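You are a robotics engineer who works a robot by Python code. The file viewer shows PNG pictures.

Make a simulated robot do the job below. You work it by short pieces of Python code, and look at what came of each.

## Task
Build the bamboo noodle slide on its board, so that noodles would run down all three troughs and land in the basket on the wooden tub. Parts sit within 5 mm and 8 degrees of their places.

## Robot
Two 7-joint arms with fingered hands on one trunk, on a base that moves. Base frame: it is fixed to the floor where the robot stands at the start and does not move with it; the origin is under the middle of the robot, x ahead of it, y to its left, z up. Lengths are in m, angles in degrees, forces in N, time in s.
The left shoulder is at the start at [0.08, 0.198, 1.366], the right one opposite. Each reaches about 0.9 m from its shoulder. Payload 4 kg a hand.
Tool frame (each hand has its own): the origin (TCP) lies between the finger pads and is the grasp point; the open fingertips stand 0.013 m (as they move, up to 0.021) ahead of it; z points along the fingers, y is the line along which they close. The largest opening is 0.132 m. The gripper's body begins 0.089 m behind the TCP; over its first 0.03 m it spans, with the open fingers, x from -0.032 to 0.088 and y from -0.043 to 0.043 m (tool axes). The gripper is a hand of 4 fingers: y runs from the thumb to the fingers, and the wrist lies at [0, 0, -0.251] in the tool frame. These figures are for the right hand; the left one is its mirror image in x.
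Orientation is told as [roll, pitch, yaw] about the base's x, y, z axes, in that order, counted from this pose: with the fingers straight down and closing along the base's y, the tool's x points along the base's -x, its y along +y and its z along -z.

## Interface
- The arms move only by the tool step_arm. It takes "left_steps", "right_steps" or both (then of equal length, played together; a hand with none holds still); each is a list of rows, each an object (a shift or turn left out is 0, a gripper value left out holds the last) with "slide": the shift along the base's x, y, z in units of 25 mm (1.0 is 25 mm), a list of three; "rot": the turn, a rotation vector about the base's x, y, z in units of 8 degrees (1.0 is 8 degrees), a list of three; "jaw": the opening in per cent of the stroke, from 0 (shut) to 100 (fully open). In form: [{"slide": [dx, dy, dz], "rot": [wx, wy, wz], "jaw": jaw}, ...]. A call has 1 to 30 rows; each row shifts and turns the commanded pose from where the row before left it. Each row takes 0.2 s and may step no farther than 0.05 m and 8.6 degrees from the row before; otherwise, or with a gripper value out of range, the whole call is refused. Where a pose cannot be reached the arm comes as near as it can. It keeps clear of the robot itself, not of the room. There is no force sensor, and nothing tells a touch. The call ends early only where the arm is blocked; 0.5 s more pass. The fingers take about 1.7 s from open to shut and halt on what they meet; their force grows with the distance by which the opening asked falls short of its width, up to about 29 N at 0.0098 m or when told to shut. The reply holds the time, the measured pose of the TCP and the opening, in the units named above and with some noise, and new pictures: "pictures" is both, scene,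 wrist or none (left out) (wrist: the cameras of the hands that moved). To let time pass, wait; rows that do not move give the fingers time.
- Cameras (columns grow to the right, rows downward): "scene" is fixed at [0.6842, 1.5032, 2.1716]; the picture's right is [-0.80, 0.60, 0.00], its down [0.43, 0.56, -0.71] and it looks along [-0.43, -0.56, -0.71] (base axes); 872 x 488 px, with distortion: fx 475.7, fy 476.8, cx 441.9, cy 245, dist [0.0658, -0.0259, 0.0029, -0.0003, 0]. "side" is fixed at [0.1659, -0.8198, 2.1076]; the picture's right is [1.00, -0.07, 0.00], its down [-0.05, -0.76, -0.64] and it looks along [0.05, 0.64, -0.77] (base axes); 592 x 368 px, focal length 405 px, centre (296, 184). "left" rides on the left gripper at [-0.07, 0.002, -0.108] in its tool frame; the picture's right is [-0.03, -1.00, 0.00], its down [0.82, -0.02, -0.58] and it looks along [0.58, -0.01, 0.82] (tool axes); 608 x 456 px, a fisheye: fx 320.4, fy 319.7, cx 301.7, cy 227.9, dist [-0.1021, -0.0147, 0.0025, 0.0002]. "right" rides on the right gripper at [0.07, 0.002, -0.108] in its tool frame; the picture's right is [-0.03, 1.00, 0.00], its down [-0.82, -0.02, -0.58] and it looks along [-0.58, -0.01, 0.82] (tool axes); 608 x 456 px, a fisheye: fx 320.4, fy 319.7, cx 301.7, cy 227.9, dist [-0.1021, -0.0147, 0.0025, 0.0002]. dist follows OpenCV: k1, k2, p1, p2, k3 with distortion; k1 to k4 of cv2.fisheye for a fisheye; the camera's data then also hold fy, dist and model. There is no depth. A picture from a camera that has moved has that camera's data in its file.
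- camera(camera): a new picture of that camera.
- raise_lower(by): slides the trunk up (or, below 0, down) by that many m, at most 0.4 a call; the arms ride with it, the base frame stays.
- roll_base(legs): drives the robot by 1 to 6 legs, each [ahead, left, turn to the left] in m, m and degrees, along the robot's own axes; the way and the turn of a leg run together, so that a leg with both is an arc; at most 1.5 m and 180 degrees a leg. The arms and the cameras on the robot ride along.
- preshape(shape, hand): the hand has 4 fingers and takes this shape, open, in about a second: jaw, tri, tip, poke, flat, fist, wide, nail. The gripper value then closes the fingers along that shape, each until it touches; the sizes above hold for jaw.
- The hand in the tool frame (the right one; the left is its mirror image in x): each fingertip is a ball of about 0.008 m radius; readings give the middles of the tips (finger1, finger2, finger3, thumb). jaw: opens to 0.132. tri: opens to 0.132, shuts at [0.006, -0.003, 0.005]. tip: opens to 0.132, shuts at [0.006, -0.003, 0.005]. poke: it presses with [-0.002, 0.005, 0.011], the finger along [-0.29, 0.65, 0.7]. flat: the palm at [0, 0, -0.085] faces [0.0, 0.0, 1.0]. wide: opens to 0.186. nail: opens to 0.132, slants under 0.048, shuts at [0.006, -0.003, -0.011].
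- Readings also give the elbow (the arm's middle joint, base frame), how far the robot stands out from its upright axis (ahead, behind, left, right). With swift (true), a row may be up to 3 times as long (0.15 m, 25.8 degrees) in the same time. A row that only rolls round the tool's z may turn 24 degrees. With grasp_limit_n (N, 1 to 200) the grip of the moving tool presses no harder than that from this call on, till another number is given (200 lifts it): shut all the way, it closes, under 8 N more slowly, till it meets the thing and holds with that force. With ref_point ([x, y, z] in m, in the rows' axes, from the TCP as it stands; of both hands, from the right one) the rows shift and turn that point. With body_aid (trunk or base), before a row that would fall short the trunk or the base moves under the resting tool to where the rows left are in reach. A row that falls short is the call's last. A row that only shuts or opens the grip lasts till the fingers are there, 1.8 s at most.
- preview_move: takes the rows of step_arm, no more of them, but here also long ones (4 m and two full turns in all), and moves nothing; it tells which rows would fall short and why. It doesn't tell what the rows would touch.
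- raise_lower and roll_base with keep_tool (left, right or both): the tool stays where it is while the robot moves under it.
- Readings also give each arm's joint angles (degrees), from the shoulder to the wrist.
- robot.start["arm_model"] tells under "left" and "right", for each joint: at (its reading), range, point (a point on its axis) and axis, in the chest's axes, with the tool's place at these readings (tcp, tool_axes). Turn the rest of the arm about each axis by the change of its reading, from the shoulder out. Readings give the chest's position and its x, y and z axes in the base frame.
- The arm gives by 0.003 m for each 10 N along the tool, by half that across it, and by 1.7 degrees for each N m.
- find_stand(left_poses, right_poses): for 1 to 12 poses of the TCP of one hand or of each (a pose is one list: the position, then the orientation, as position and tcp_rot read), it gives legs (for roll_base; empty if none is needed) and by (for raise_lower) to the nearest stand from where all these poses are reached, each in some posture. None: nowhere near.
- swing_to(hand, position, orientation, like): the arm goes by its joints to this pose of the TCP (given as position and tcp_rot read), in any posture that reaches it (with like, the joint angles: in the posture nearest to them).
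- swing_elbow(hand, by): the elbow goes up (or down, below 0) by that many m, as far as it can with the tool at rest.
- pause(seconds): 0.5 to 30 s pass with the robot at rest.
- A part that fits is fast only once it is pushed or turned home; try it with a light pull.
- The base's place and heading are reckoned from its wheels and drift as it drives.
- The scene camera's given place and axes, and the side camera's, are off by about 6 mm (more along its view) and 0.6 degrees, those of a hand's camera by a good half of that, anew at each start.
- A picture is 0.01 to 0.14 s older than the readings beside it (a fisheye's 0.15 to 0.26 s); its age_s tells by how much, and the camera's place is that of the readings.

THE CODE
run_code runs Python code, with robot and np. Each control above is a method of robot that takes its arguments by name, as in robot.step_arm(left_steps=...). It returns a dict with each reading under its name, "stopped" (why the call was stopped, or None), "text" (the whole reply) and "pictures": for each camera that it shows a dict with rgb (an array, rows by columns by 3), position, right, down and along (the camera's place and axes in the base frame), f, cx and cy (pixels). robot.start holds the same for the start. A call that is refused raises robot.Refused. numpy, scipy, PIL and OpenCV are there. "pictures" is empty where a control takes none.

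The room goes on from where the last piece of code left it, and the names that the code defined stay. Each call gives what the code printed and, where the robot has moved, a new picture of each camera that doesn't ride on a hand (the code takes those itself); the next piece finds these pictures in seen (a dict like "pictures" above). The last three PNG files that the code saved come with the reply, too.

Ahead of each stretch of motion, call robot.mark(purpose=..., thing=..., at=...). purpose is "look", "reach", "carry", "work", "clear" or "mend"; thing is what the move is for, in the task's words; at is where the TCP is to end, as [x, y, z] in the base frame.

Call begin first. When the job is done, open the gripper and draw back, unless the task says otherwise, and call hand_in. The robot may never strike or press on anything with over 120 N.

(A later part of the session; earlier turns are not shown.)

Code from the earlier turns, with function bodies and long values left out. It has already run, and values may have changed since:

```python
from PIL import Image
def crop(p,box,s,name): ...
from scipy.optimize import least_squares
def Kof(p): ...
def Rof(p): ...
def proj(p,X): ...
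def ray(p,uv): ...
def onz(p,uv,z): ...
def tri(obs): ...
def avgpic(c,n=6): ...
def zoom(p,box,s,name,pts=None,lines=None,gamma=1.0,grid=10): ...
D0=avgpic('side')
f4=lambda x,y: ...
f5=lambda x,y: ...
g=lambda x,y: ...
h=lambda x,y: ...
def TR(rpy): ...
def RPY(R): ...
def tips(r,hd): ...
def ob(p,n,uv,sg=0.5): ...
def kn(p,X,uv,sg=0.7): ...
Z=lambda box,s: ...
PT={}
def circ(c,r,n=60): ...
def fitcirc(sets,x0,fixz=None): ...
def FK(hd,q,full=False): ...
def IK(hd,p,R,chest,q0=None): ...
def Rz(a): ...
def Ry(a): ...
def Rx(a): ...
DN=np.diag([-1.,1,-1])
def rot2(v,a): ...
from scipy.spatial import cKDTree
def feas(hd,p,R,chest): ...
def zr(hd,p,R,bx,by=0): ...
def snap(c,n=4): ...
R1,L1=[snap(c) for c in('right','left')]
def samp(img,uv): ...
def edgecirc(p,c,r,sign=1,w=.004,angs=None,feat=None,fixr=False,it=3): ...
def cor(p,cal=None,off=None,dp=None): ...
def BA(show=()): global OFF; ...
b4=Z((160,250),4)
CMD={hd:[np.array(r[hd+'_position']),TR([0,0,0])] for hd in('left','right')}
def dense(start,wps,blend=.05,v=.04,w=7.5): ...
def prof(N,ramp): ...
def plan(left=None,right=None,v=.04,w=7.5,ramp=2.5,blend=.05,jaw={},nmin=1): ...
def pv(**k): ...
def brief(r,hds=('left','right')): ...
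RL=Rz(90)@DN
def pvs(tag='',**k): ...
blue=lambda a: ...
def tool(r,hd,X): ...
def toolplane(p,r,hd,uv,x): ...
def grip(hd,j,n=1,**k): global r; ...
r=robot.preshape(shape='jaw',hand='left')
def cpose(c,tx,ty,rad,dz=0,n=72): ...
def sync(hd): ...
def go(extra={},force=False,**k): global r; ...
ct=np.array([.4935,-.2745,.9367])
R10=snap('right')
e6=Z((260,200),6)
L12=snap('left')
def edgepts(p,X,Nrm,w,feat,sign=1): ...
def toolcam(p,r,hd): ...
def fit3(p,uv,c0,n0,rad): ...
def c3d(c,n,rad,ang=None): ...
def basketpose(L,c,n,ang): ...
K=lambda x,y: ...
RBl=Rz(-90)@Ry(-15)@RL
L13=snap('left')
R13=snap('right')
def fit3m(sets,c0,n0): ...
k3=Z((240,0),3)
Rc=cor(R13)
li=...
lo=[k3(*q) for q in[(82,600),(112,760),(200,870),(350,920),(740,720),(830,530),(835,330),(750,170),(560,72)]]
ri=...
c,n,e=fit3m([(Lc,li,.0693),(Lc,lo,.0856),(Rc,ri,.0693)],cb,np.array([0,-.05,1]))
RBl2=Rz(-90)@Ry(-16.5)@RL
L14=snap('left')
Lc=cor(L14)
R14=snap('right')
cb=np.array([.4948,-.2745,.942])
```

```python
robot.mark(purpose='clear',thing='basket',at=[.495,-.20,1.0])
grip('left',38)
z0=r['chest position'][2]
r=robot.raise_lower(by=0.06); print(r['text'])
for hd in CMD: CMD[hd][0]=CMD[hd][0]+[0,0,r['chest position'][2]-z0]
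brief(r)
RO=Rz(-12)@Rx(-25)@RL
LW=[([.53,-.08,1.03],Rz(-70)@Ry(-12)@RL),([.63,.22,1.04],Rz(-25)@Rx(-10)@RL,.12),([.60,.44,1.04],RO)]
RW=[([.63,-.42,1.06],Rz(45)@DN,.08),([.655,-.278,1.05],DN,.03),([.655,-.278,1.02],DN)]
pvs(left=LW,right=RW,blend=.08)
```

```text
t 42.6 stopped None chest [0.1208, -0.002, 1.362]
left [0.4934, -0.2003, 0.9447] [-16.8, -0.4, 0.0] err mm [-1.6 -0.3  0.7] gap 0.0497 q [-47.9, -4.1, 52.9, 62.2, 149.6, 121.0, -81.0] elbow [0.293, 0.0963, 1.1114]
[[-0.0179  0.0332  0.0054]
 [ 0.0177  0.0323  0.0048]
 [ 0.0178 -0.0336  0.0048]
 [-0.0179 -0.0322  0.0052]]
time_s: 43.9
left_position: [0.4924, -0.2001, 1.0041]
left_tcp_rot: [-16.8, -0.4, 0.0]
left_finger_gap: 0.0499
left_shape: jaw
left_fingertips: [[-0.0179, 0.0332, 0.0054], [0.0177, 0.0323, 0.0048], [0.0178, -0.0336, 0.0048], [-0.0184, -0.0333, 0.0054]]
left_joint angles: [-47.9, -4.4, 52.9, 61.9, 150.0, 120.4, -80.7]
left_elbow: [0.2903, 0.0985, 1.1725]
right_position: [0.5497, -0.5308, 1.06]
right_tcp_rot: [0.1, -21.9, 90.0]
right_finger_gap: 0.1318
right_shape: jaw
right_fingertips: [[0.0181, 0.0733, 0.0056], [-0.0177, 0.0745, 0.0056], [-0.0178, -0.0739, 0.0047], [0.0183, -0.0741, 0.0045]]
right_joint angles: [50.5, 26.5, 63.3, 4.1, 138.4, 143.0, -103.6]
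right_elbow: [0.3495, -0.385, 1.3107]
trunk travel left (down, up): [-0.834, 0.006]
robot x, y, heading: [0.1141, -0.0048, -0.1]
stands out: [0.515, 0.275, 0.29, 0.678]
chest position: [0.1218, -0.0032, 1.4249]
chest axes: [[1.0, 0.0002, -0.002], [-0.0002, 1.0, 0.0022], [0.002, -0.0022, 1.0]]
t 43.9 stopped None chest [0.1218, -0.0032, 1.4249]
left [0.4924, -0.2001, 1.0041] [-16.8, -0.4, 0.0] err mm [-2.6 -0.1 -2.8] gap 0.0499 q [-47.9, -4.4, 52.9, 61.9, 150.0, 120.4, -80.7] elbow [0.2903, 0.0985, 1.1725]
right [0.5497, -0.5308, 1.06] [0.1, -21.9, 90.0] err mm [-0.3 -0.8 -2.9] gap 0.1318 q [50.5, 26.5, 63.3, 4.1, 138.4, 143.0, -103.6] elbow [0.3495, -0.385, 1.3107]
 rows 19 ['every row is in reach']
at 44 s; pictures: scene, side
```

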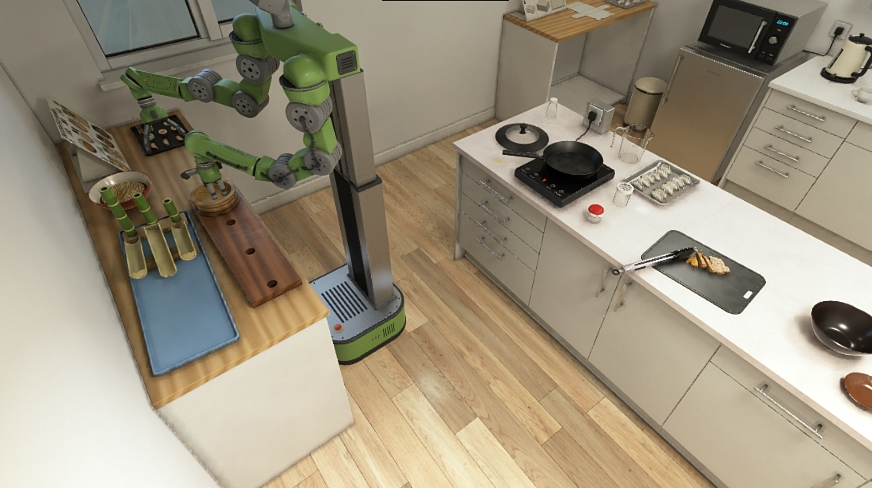

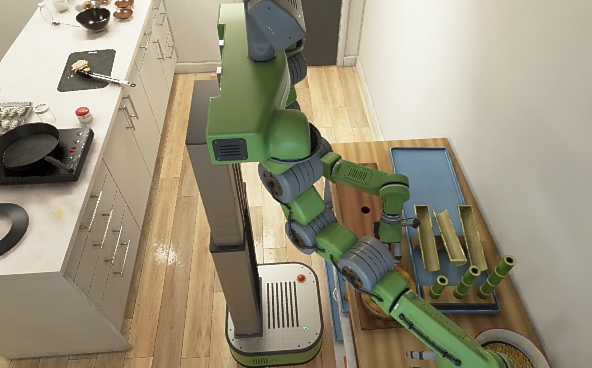

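```python
for hd in CMD: CMD[hd][0]=CMD[hd][0]-[0,0,.0029]
robot.mark(purpose='reach',thing='short bamboo post',at=[.655,-.278,.962])
RW=[([.63,-.42,1.06],Rz(45)@DN,.08),([.655,-.278,1.055],DN,.03),([.655,-.278,1.01],DN)]
go(left=LW,right=RW,blend=.08,jaw={'right':50,'left':lambda f:38 if f<.3 else 100})
R15,L15=snap('right'),snap('left')
P_=np.array([PT[n] for n in('h1','h2','h3','pS','pM','pL')])
zoom(cor(R15),(0,0,608,456),2,'a.png',pts=P_,lines=[circ(PT['pS'],.016),circ(PT['pM'],.016)],gamma=.8,grid=50); zoom(cor(L15),(0,0,608,456),2,'b.png',pts=P_,grid=50,gamma=.8)
```

```text
t 48.9 stopped None chest [0.1217, 0.0015, 1.4323]
left [0.5993, 0.44, 1.0406] [-0.3, 24.7, 77.8] err mm [-0.7  0.   0.6] gap 0.1319 q [39.4, 22.3, 56.9, 15.9, 134.6, 150.5, -109.5] elbow [0.3803, 0.3481, 1.2797]
right [0.6557, -0.2788, 1.0106] [-0.2, 0.5, 0.1] err mm [ 0.7 -0.8  0.6] gap 0.0664 q [10.2, 3.0, 50.0, 57.1, 123.8, 142.9, 23.6] elbow [0.362, -0.2267, 1.1918]
rows 19 pitch [0.0026, 0.0007]
at 49 s; pictures: scene, side, a.png, b.png
```

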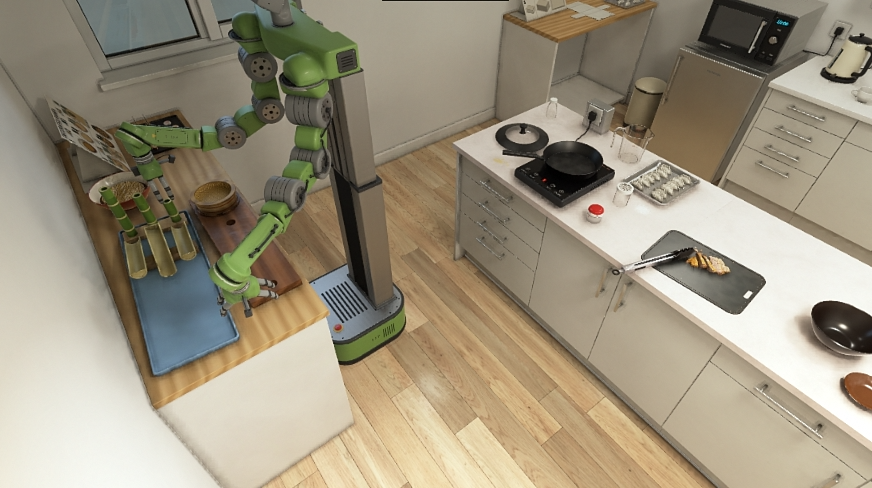

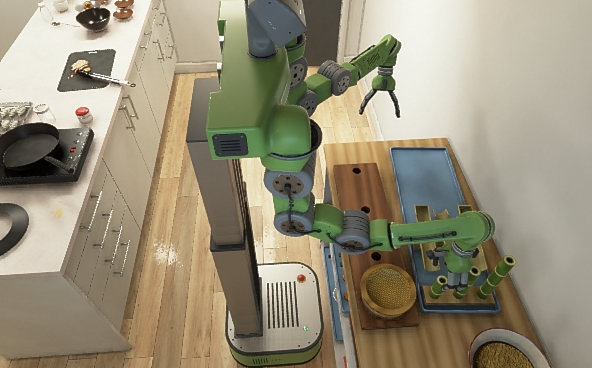

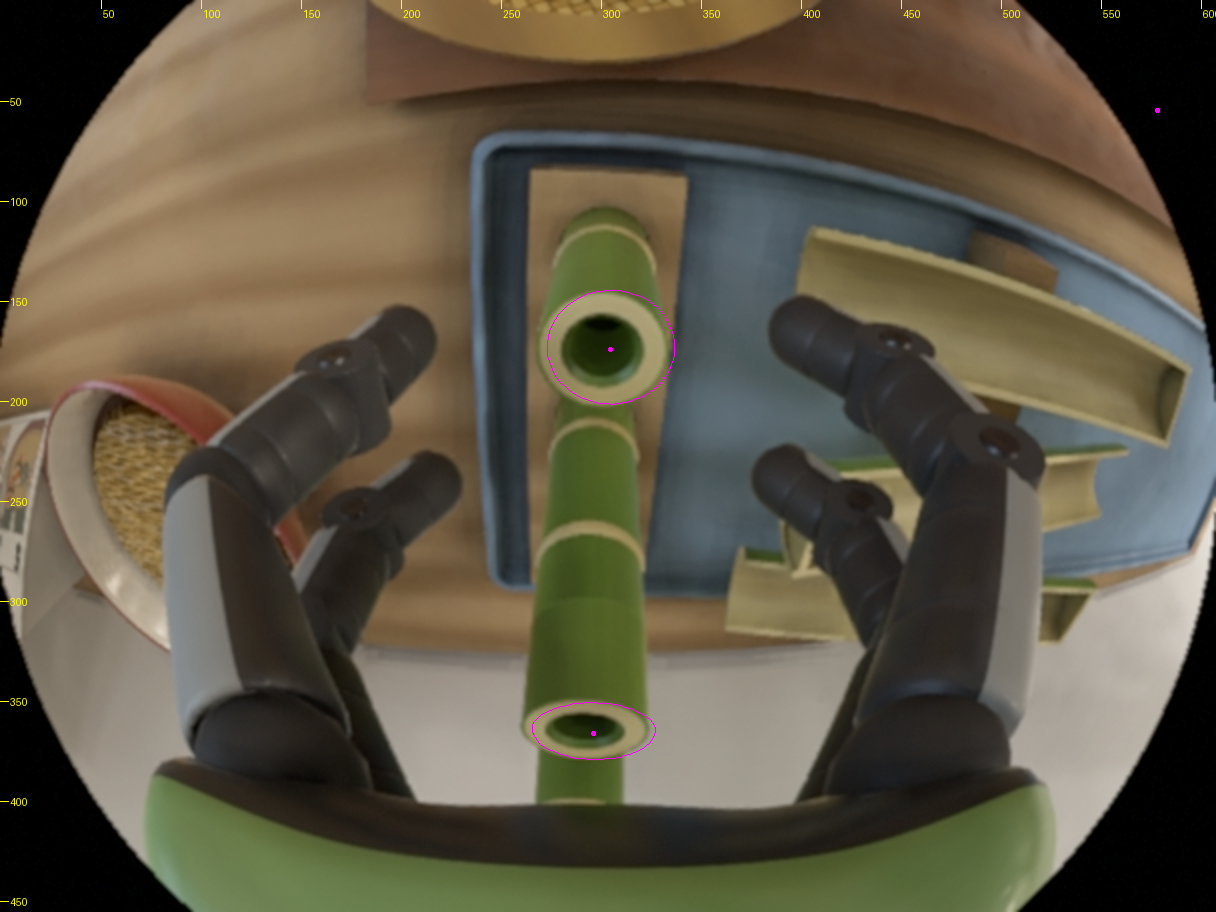

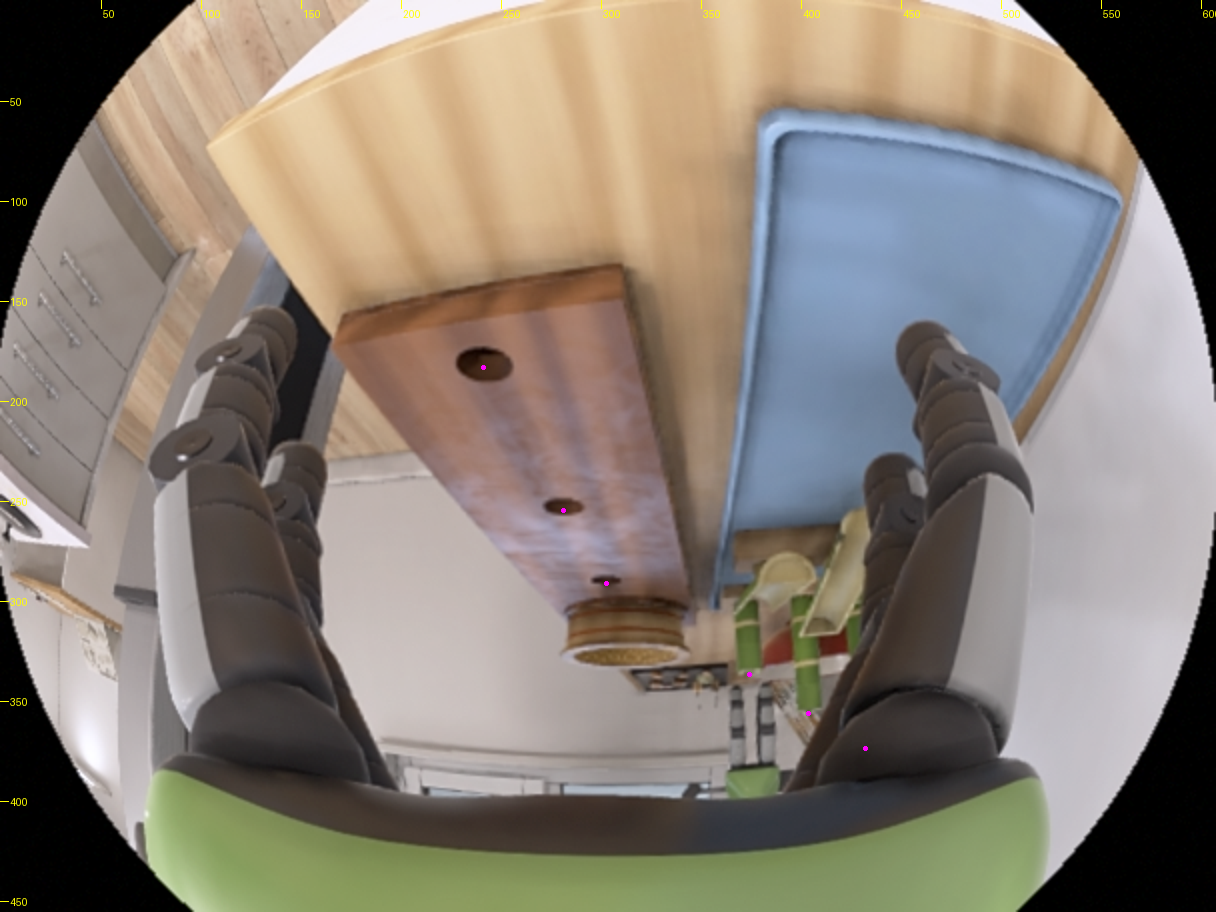

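```python
def settle(t=.5):
    global r
    r=robot.pause(seconds=t); return r
settle();brief(r)
R15,L15=snap('right'),snap('left'); Rc=cor(R15)
red=lambda a:a[...,0]
for n in('pS','pM'):
    print(n,'hole',edgecirc(Rc,PT[n],.01,feat=red,w=.004)[:3],'outer',edgecirc(Rc,PT[n],.016,sign=-1,feat=red,w=.003)[:3])
zoom(Rc,(250,70,360,220),8,'a.png',gamma=.55); zoom(Rc,(350,90,608,340),5,'b.png',gamma=.8,grid=20); zoom(cor(L15),(220,160,450,400),5,'c.png',pts=P_,grid=20,gamma=.9)
```

```text
t 49.4 stopped None chest [0.1216, 0.0017, 1.4322]
left [0.6001, 0.4413, 1.043] [-0.3, 24.7, 77.8] err mm [0.1 1.3 3. ] gap 0.1319 q [39.4, 22.5, 57.2, 15.5, 134.4, 150.7, -109.8] elbow [0.3805, 0.3455, 1.2796]
right [0.6551, -0.2789, 1.0114] [-0.2, 0.5, 0.1] err mm [ 0.1 -0.9  1.4] gap 0.0664 q [10.2, 2.9, 50.4, 57.0, 123.5, 143.2, 23.4] elbow [0.3602, -0.2228, 1.1945]
pS hole (array([ 0.6569, -0.278 ,  0.9748]), np.float64(0.010475812355140578), 0.06366347780318443) outer (array([ 0.6567, -0.2779,  0.9748]), np.float64(0.015941675124168136), 0.13276345274767024)
pM hole (array([ 0.7349, -0.284 ,  1.0366]), np.float64(0.010387722038455584), 0.1305628795535696) outer (array([ 0.7344, -0.2841,  1.0366]), np.float64(0.01584629239665216), 0.20094333473926265)
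at 49 s; pictures: scene, side, a.png, b.png, c.png
```

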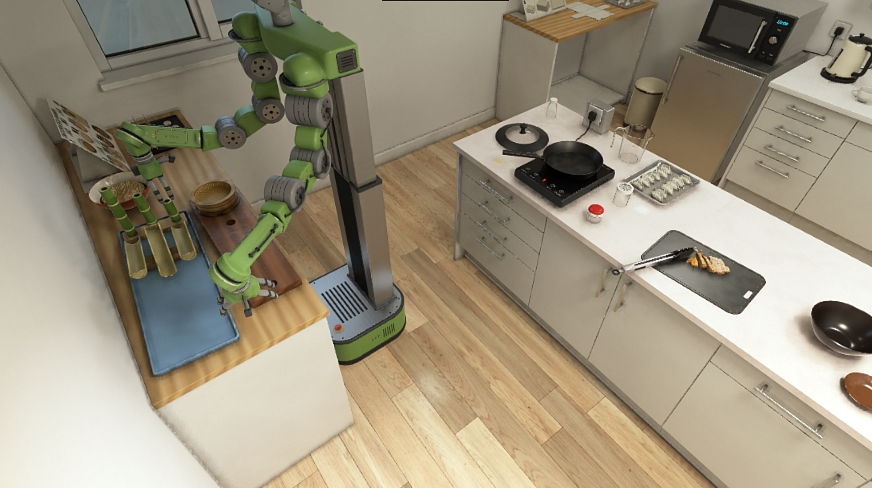

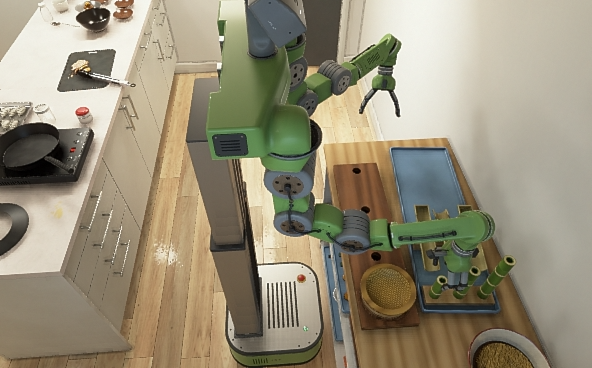

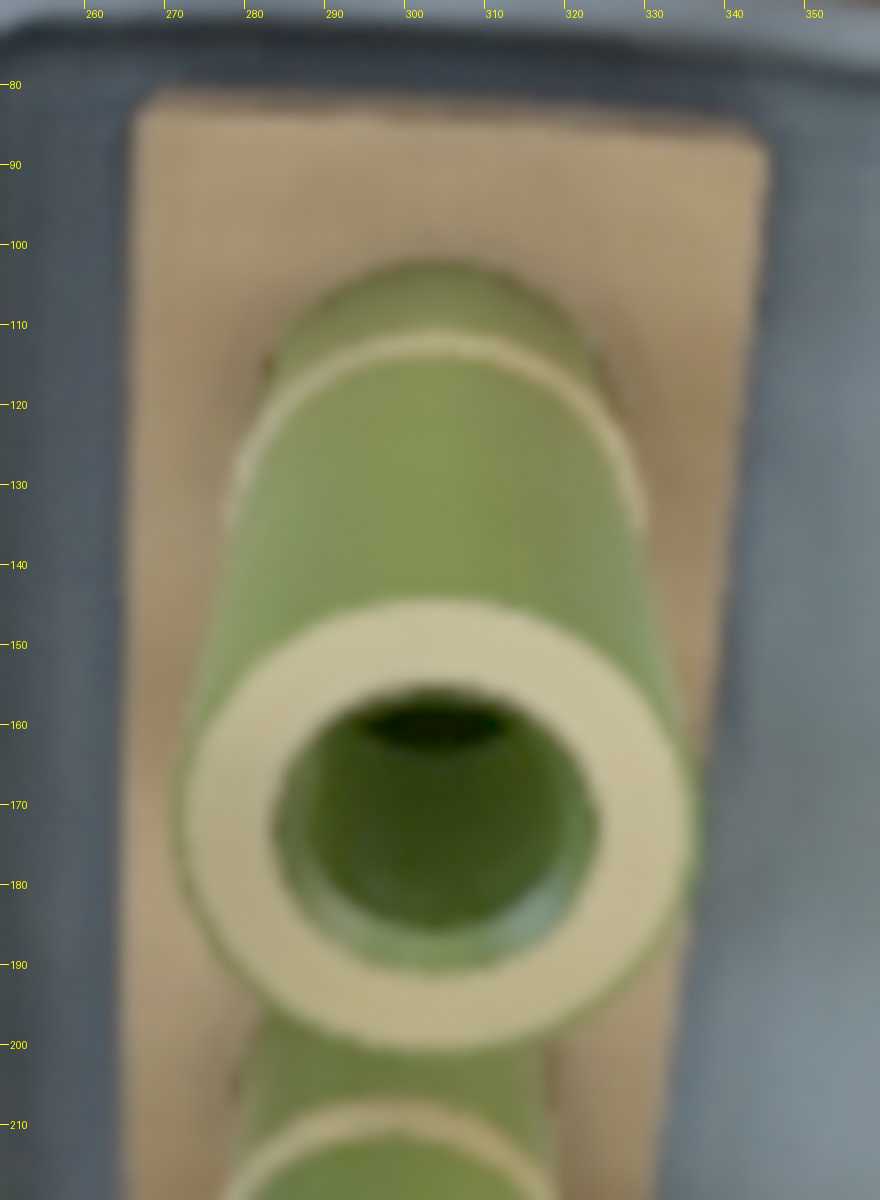

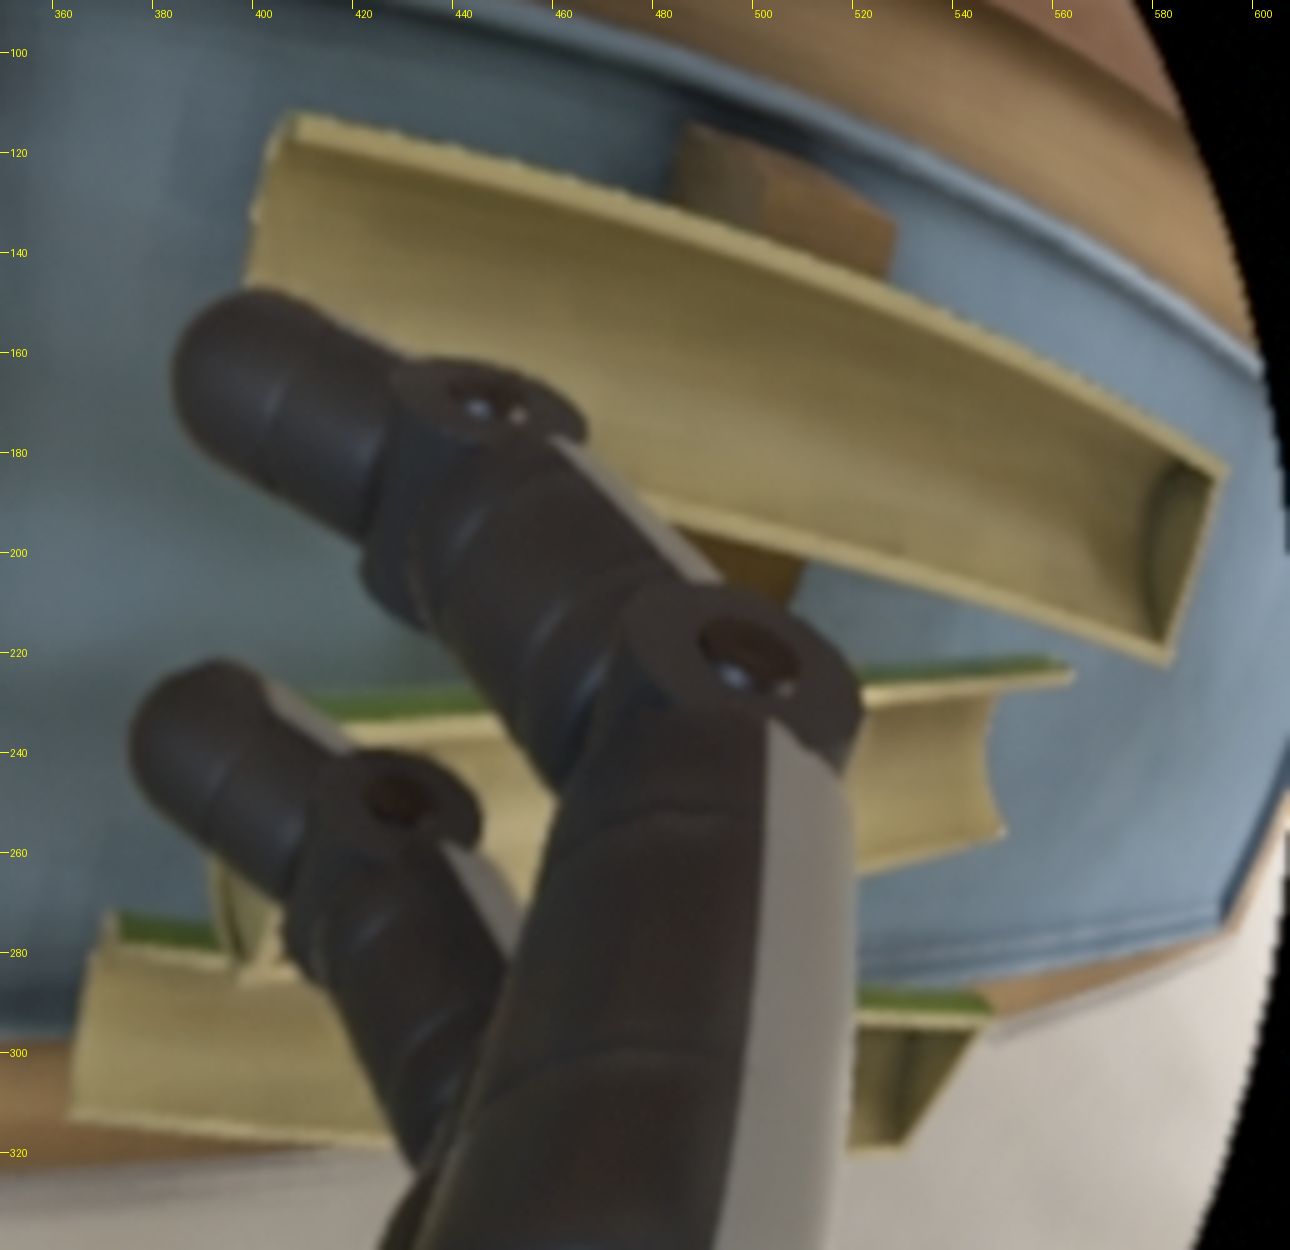

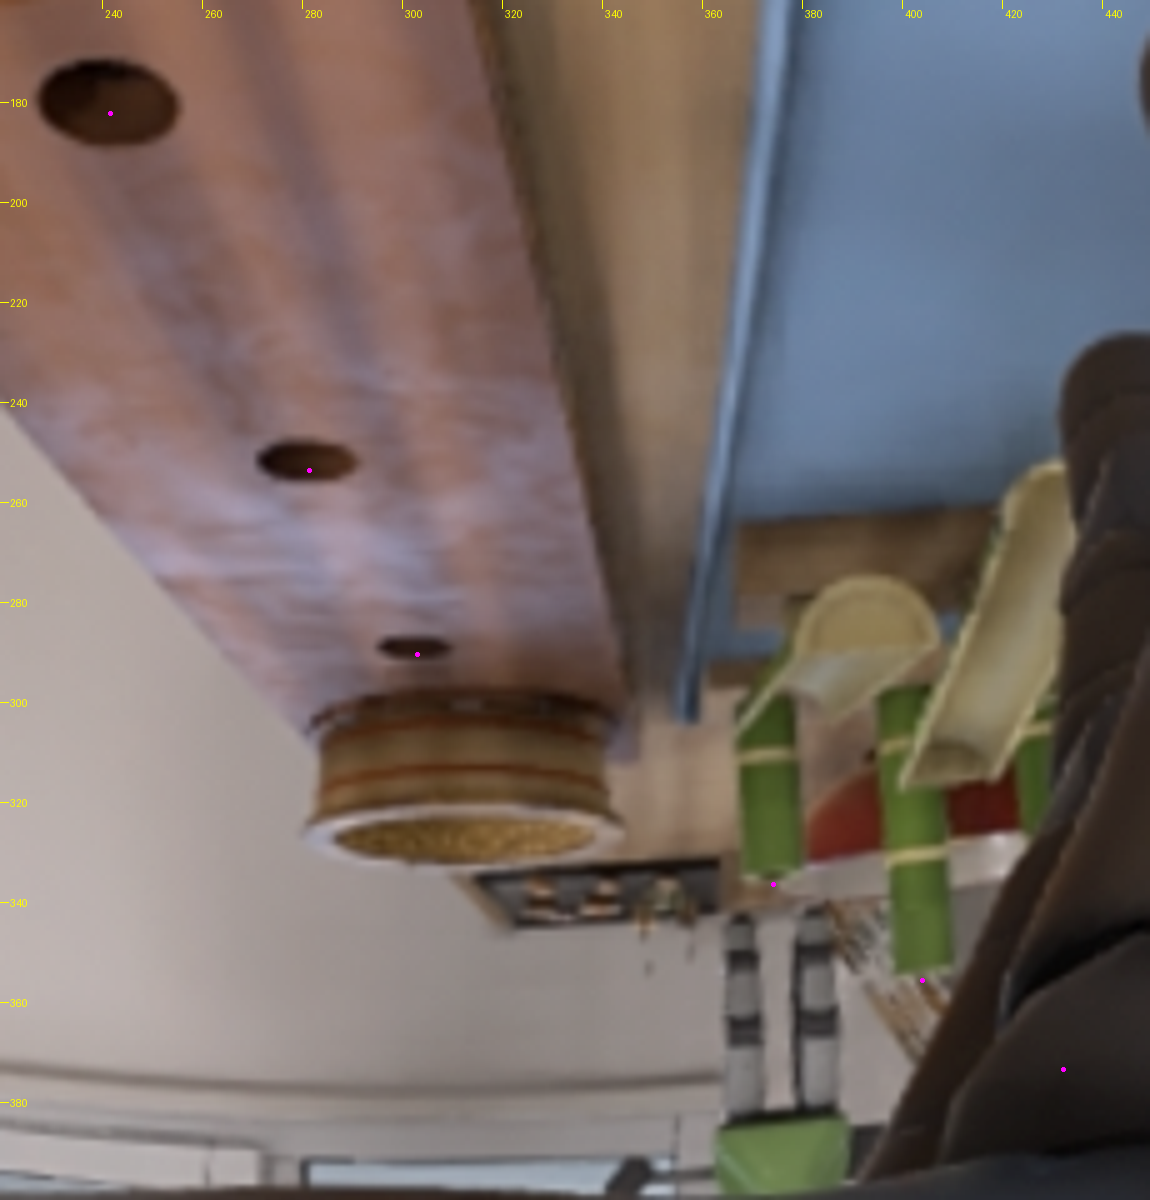

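```python
for n in('pS','pM'):
    c=edgecirc(Rc,PT[n],.0104,feat=red,w=.004)[0]; ob(R15,n,proj(Rc,c)[0],.35)
f5b=Z((350,90),5); g8=Z((250,70),8); c5=Z((220,160),5)
for n,q in dict(A_on=(293,112),A_cn=(1229,465),A_cf=(1170,666),B_on=(1076,676),B_of=(1006,833),C_cn=(994,1018),C_cf=(905,1150),C_of=(70,1118),B_cf=(240,985)).items(): ob(R15,n,f5b(*q),1.2)
for n,q in dict(h3=(109,103),h2=(307,461),h1=(414,647)).items(): ob(L15,n,c5(*q),.4)
ob(L15,'pS',c5(771,876),.7);ob(L15,'pM',c5(921,971),.7)
ob(R15,'rk1',g8(134,108),.7);ob(R15,'rk2',g8(772,143),.7);ob(R1,'rk1',b4(50,128),.8);ob(R1,'rk2',b4(263,151),.8);ob(D0,'rk1',h(233,1020),.7);ob(D0,'rk2',h(203,864),.7)
BA(['h1','h2','h3','pS','pM','pL','rk1','rk2']+[k for k in PT if k[1]=='_'])
gp=PT['pS']+[0,.0007,-.031]
robot.mark(purpose='reach',thing='short bamboo post',at=list(gp))
go(right=[(gp,DN)],v=.018,ramp=2)
R16=snap('right')
zoom(cor(R16),(0,0,608,456),2,'a.png',lines=[circ(PT['pS'],.016),circ(PT['pM'],.016)],gamma=.8,grid=50)
```

```text
scene [ 2.4781  1.7147 -2.459 ] [ 0.0358 -0.1678 -0.0141]
side [ 1.3892 -0.3149  0.4375] [-0.1862 -0.1204  0.0926]
left [ 1.7608  2.1098 -2.6413] [ 0.1598 -0.1238 -0.072 ]
right [-0.4984  0.96   -0.7242] [0.153  0.1005 0.1372]
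off [ 0.0025 -0.0009  0.0001]
h1 [ 0.4947 -0.1293  0.8818]
h2 [0.4947 0.0703 0.8817]
h3 [0.4952 0.2708 0.8816]
pS [ 0.6564 -0.2777  0.9747]
pM [ 0.7337 -0.2838  1.0366]
pL [ 0.811  -0.2899  1.0989]
rk1 [ 0.622  -0.3056  0.8764]
rk2 [ 0.6265 -0.2446  0.8776]
A_cf [0.703  0.0217 0.9557]
A_cn [0.6542 0.0294 0.9519]
A_of [ 0.6862 -0.2063  0.9114]
A_on [ 0.6365 -0.2038  0.9127]
B_cf [ 0.7652 -0.2047  0.9509]
B_cn [ 0.7153 -0.1994  0.9503]
B_of [0.7818 0.0295 0.9153]
B_on [0.7353 0.0375 0.9117]
C_cf [0.8581 0.0129 0.952 ]
C_cn [0.8104 0.0185 0.9508]
C_of [ 0.842  -0.219   0.9137]
[('side', 'bd_nr', array([ 1.4, -0.6])), ('left', 'bd_fl', array([-0.5,  6.2]))]
t 51.0 stopped None chest [0.1216, 0.0007, 1.426]
right [0.6567, -0.2782, 0.9424] [-0.2, 0.6, 0.1] err mm [ 0.3 -1.2 -1.3] gap 0.0664 q [10.1, 6.0, 37.1, 60.0, 132.9, 130.0, 32.9] elbow [0.3535, -0.223, 1.1651]
rows 6 pitch [0.0026, 0.0008]
at 51 s; pictures: scene, side, a.png
```

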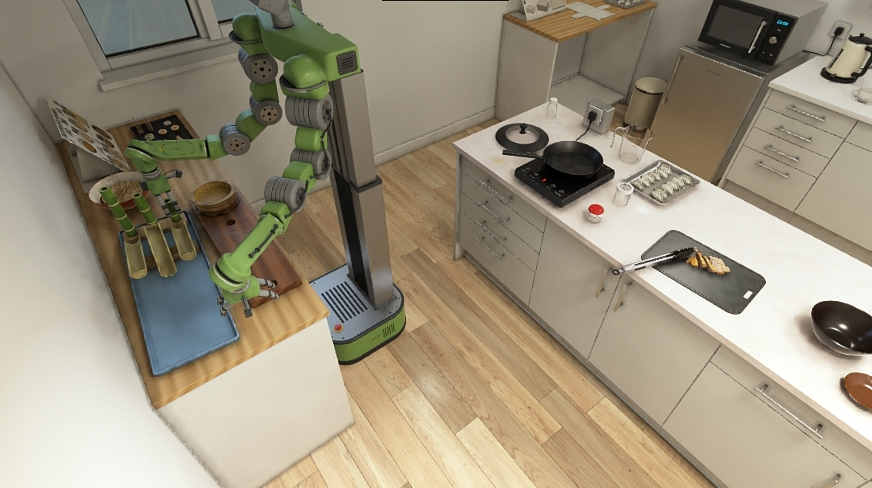

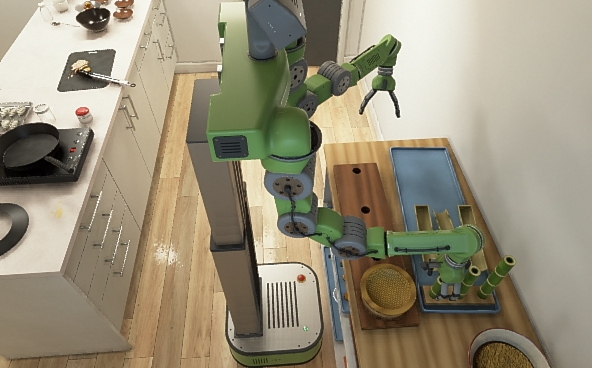

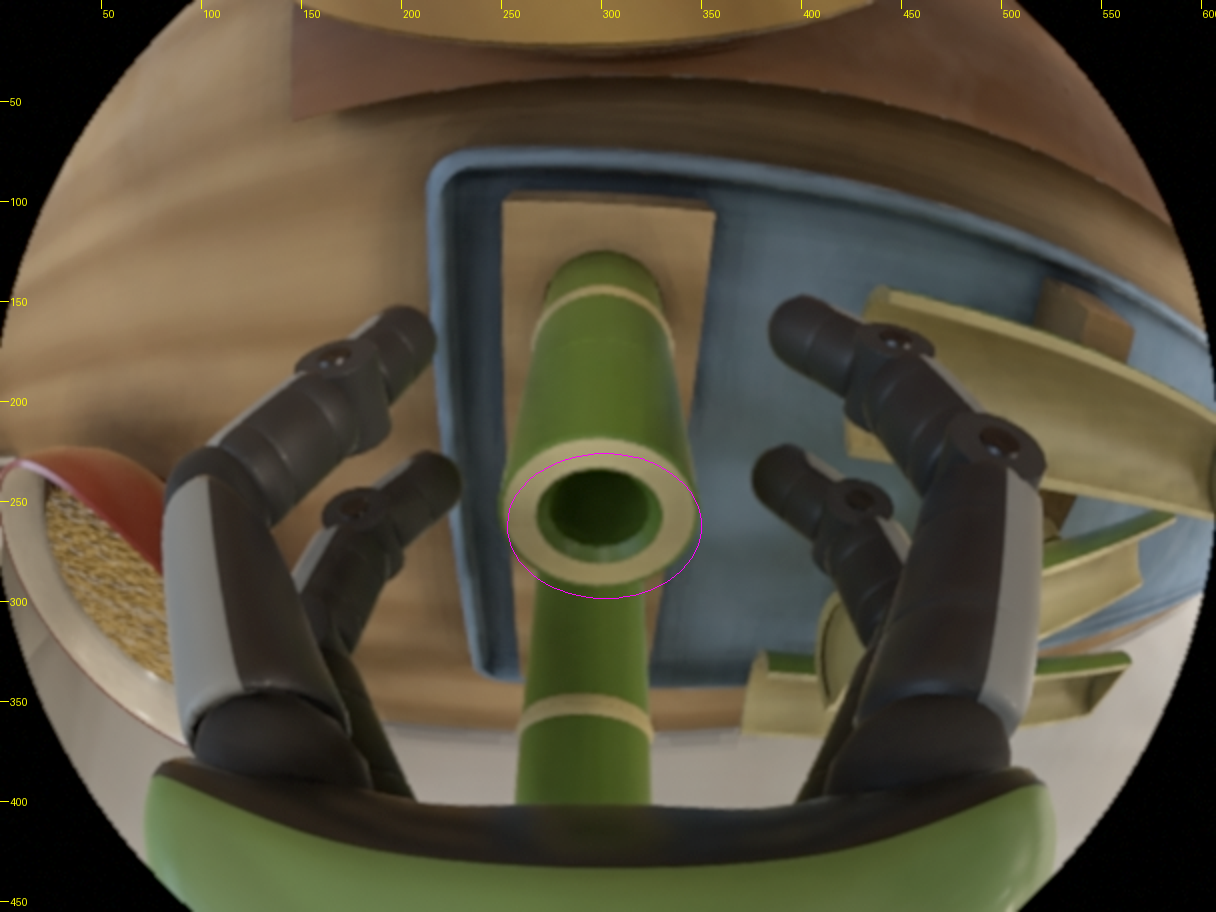

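```python
settle();brief(r,['right'])
R16=snap('right');Rc=cor(R16)
print(R16['position'],R16['along'],tool(r,'right',R16['position']))
print('hole',edgecirc(Rc,PT['pS'],.01,feat=red,w=.004)[:3],'outer',edgecirc(Rc,PT['pS'],.016,sign=-1,feat=red,w=.003)[:3])
L16=snap('left')
zoom(Rc,(200,80,400,310),4,'a.png',lines=[circ(PT['pS'],.016),circ([*PT['pS'][:2],.877],.0165)],pts=[PT['rk1'],PT['rk2']],gamma=.7,grid=20)
zoom(cor(L16),(340,280,420,380),10,'b.png',pts=tips(r,'right'))
```

```text
t 51.5 stopped None chest [0.1217, 0.0006, 1.426]
right [0.6567, -0.2779, 0.9429] [-0.2, 0.5, 0.1] err mm [ 0.3 -0.9 -0.8] gap 0.0664 q [10.0, 5.9, 37.2, 60.1, 132.8, 130.1, 32.9] elbow [0.3535, -0.223, 1.1651]
[ 0.5857 -0.2749  1.0521] [ 0.5733 -0.0159 -0.8192] [[ 0.0719  0.0027 -0.1086]]
hole (array([ 0.6549, -0.2774,  0.9747]), np.float64(0.010420905077669039), 0.062168250795477734) outer (array([ 0.6549, -0.2774,  0.9747]), np.float64(0.015861291424190804), 0.06655824867368709)
at 51 s; pictures: scene, side, a.png, b.png
```

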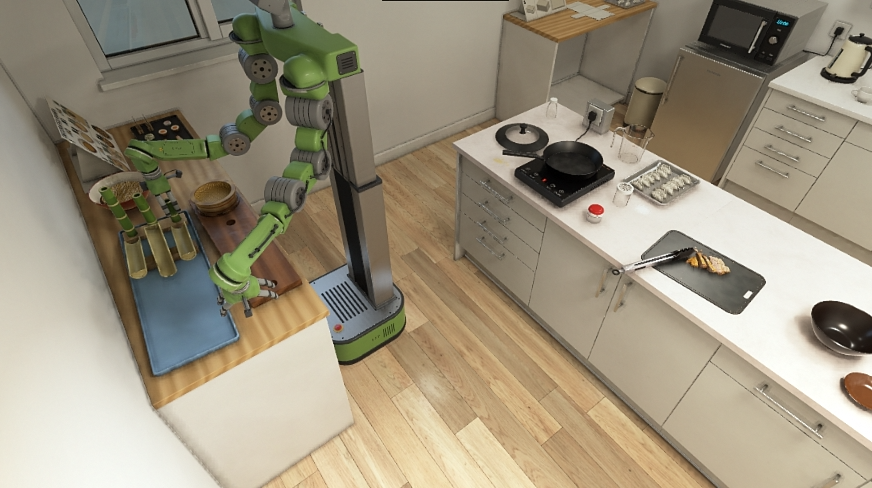

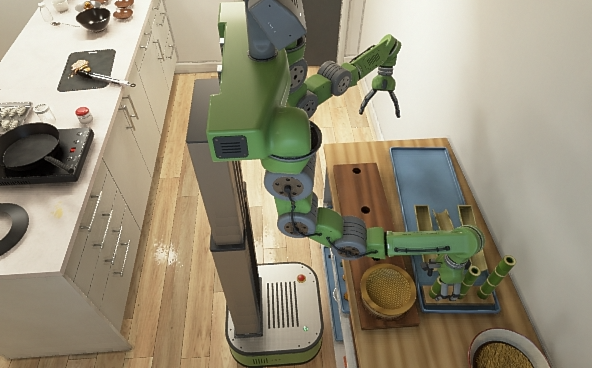

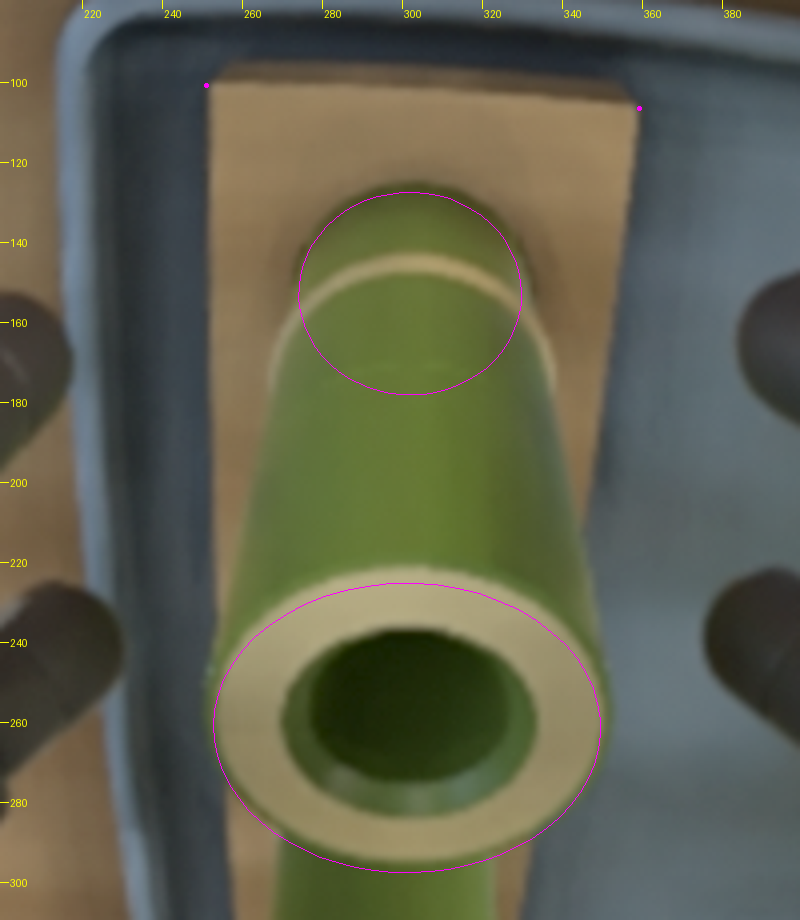

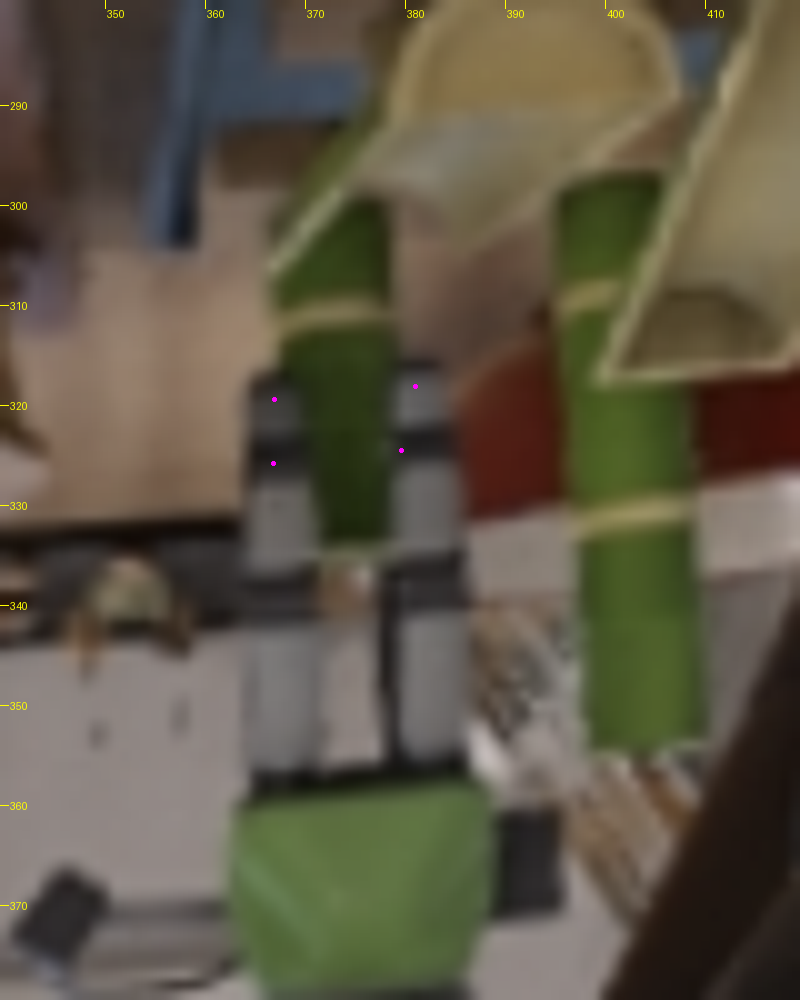

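```python
MS={'left':[],'right':[]}
def snap(c,n=4):
    p=avgpic(c,n); p['cam']=c
    if c in MS:
        T=TR(r[c+'_tcp_rot']); t=np.array(r[c+'_position']); p['T']=T;p['t']=t
        MS[c].append((T.T@(p['position']-t),Rof(p)@T))
        p['rawpos']=p['position']
        p['position']=t+T@np.array([.0703 if c=='right' else -.0703,.002,-.108])
    return p
grip('right',0)
R17=snap('right'); g1=np.array(r['right_position'])
robot.mark(purpose='carry',thing='short bamboo post',at=[.4947,-.1293,.944])
p0=CMD['right'][0].copy()
go(right=[(p0+[0,0,.034],DN)],v=.011,ramp=2)
R18=snap('right');L18=snap('left')
Image.fromarray(np.hstack([R17['rgb'][60:330,170:430],R18['rgb'][60:330,170:430]])).resize((1560,810),Image.BICUBIC).save('a.png')
zoom(cor(L18),(340,280,420,380),10,'b.png',pts=tips(r,'right'))
print(MS['right'])
```

```text
t 54.2 stopped None chest [0.1225, 0.0013, 1.4267]
right [0.6569, -0.2765, 0.943] [-0.1, 0.2, -0.1] err mm [ 0.5  0.5 -0.7] gap 0.0107 q [10.1, 5.8, 37.1, 60.4, 133.1, 129.8, 33.0] elbow [0.355, -0.225, 1.1624]
[[ 0.0181  0.0099  0.0041]
 [-0.0176  0.0098  0.0041]
 [-0.018  -0.0126  0.0048]
 [ 0.0219 -0.0035  0.0008]]
t 55.5 stopped None chest [0.1216, 0.0021, 1.4277]
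right [0.6572, -0.2774, 0.9768] [-0.1, 0.2, -0.1] err mm [ 0.8 -0.4 -0.9] gap 0.0102 q [10.1, 4.8, 42.7, 60.0, 128.1, 137.2, 28.0] elbow [0.3593, -0.2232, 1.1706]
rows 5 pitch [0.0028, 0.0008]
[(array([ 0.0702,  0.0019, -0.1074]), array([[-0.0251,  0.9997, -0.0023],
       [-0.8147, -0.0217, -0.5795],
       [-0.5795, -0.0127,  0.8149]])), (array([ 0.0704,  0.0021, -0.1075]), array([[-0.0227,  0.9997, -0.0002],
       [-0.8151, -0.0186, -0.5789],
       [-0.5788, -0.013 ,  0.8154]]))]
at 56 s; pictures: scene, side, a.png, b.png
```

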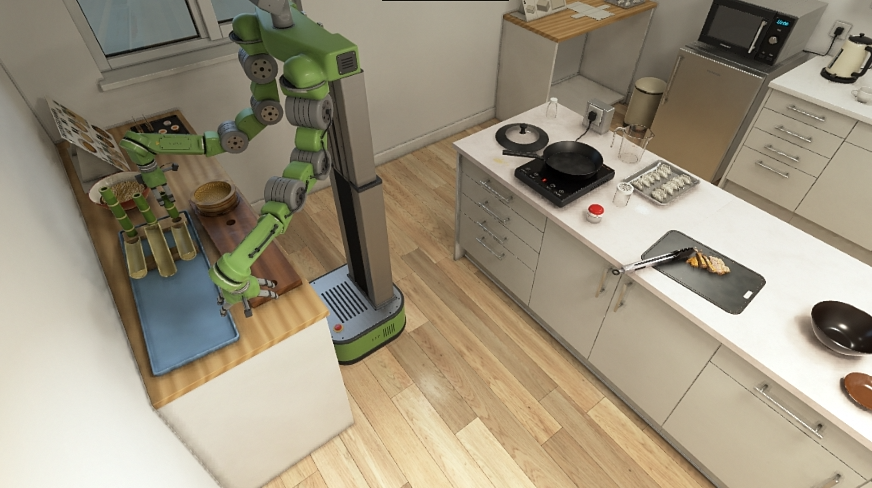

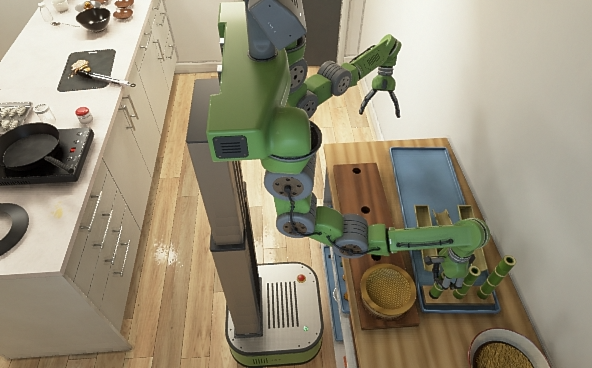

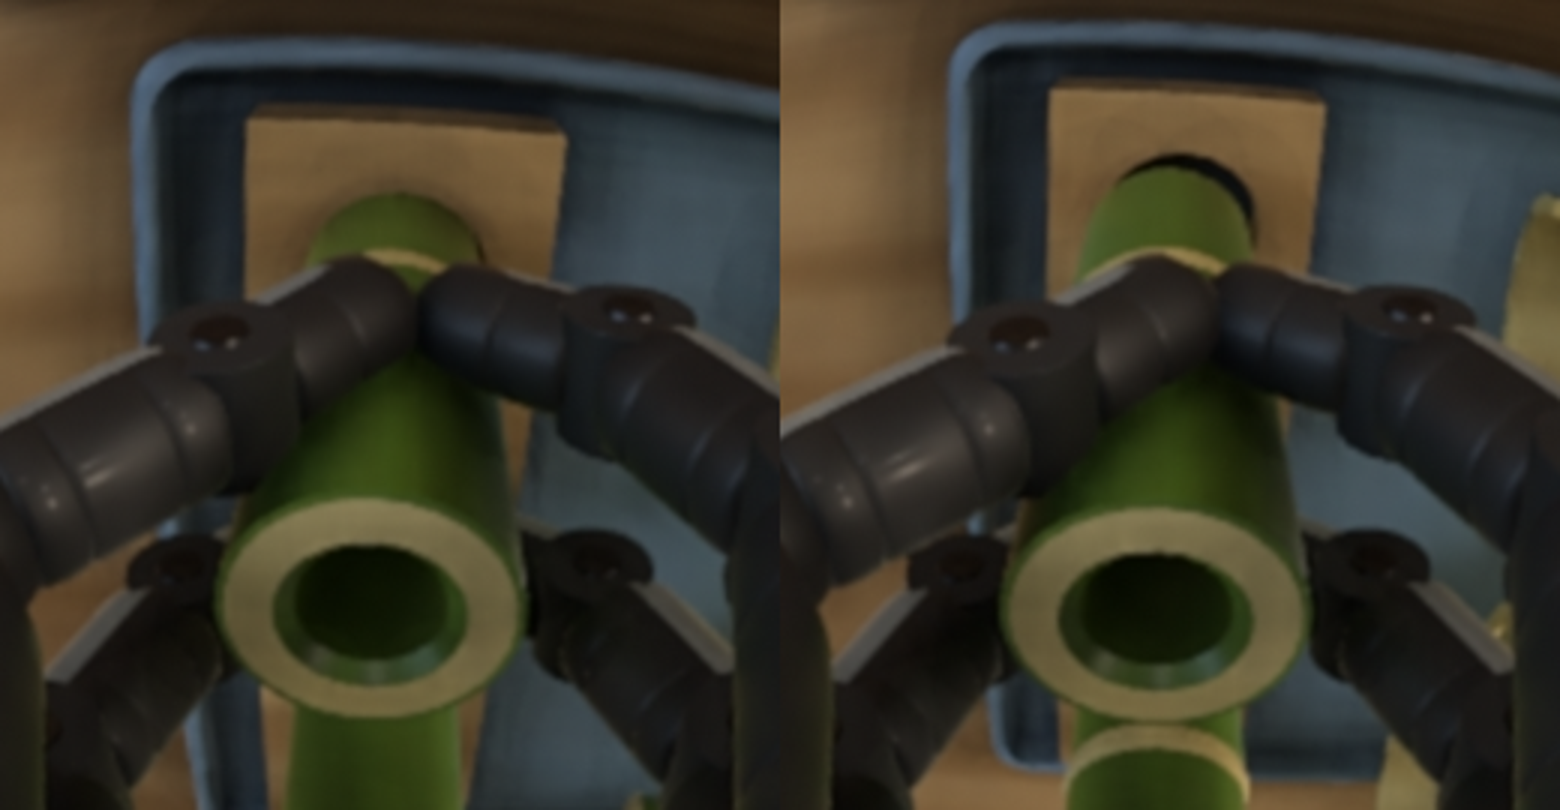

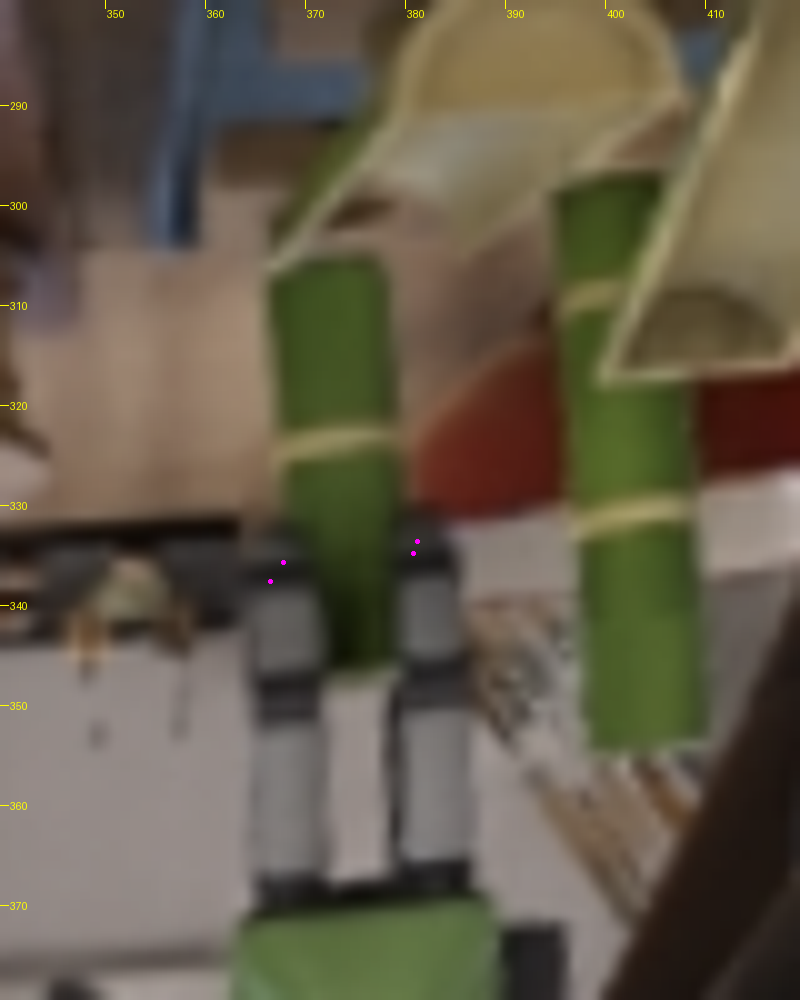

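```python
go(right=[([.655,-.272,1.018],DN,.025),([.615,-.185,1.018],DN),([.52,-.132,1.005],DN,.03),([.4947,-.1275,.975],DN)],v=.035,blend=.05)
settle()
R19=snap('right');L19=snap('left');Rc=cor(R19)
t_=np.array(r['right_position'])
zoom(Rc,(220,90,380,310),5,'a.png',lines=[circ(PT['h1'],.017)],gamma=.6,grid=20)
zoom(cor(L19),(265,270,345,370),10,'b.png',pts=tips(r,'right'),lines=[circ(PT['h1'],.017)],gamma=.8)
```

```text
t 57.9 stopped None chest [0.121, 0.003, 1.4331]
right [0.4937, -0.1272, 0.9733] [-0.1, 0.1, 0.0] err mm [-1.   0.3 -1.7] gap 0.0101 q [-13.3, -33.4, 55.4, 88.9, 122.8, 144.1, 46.1] elbow [0.2032, -0.1957, 1.1514]
rows 10 pitch [0.0019, 0.001]
at 58 s; pictures: scene, side, a.png, b.png
```

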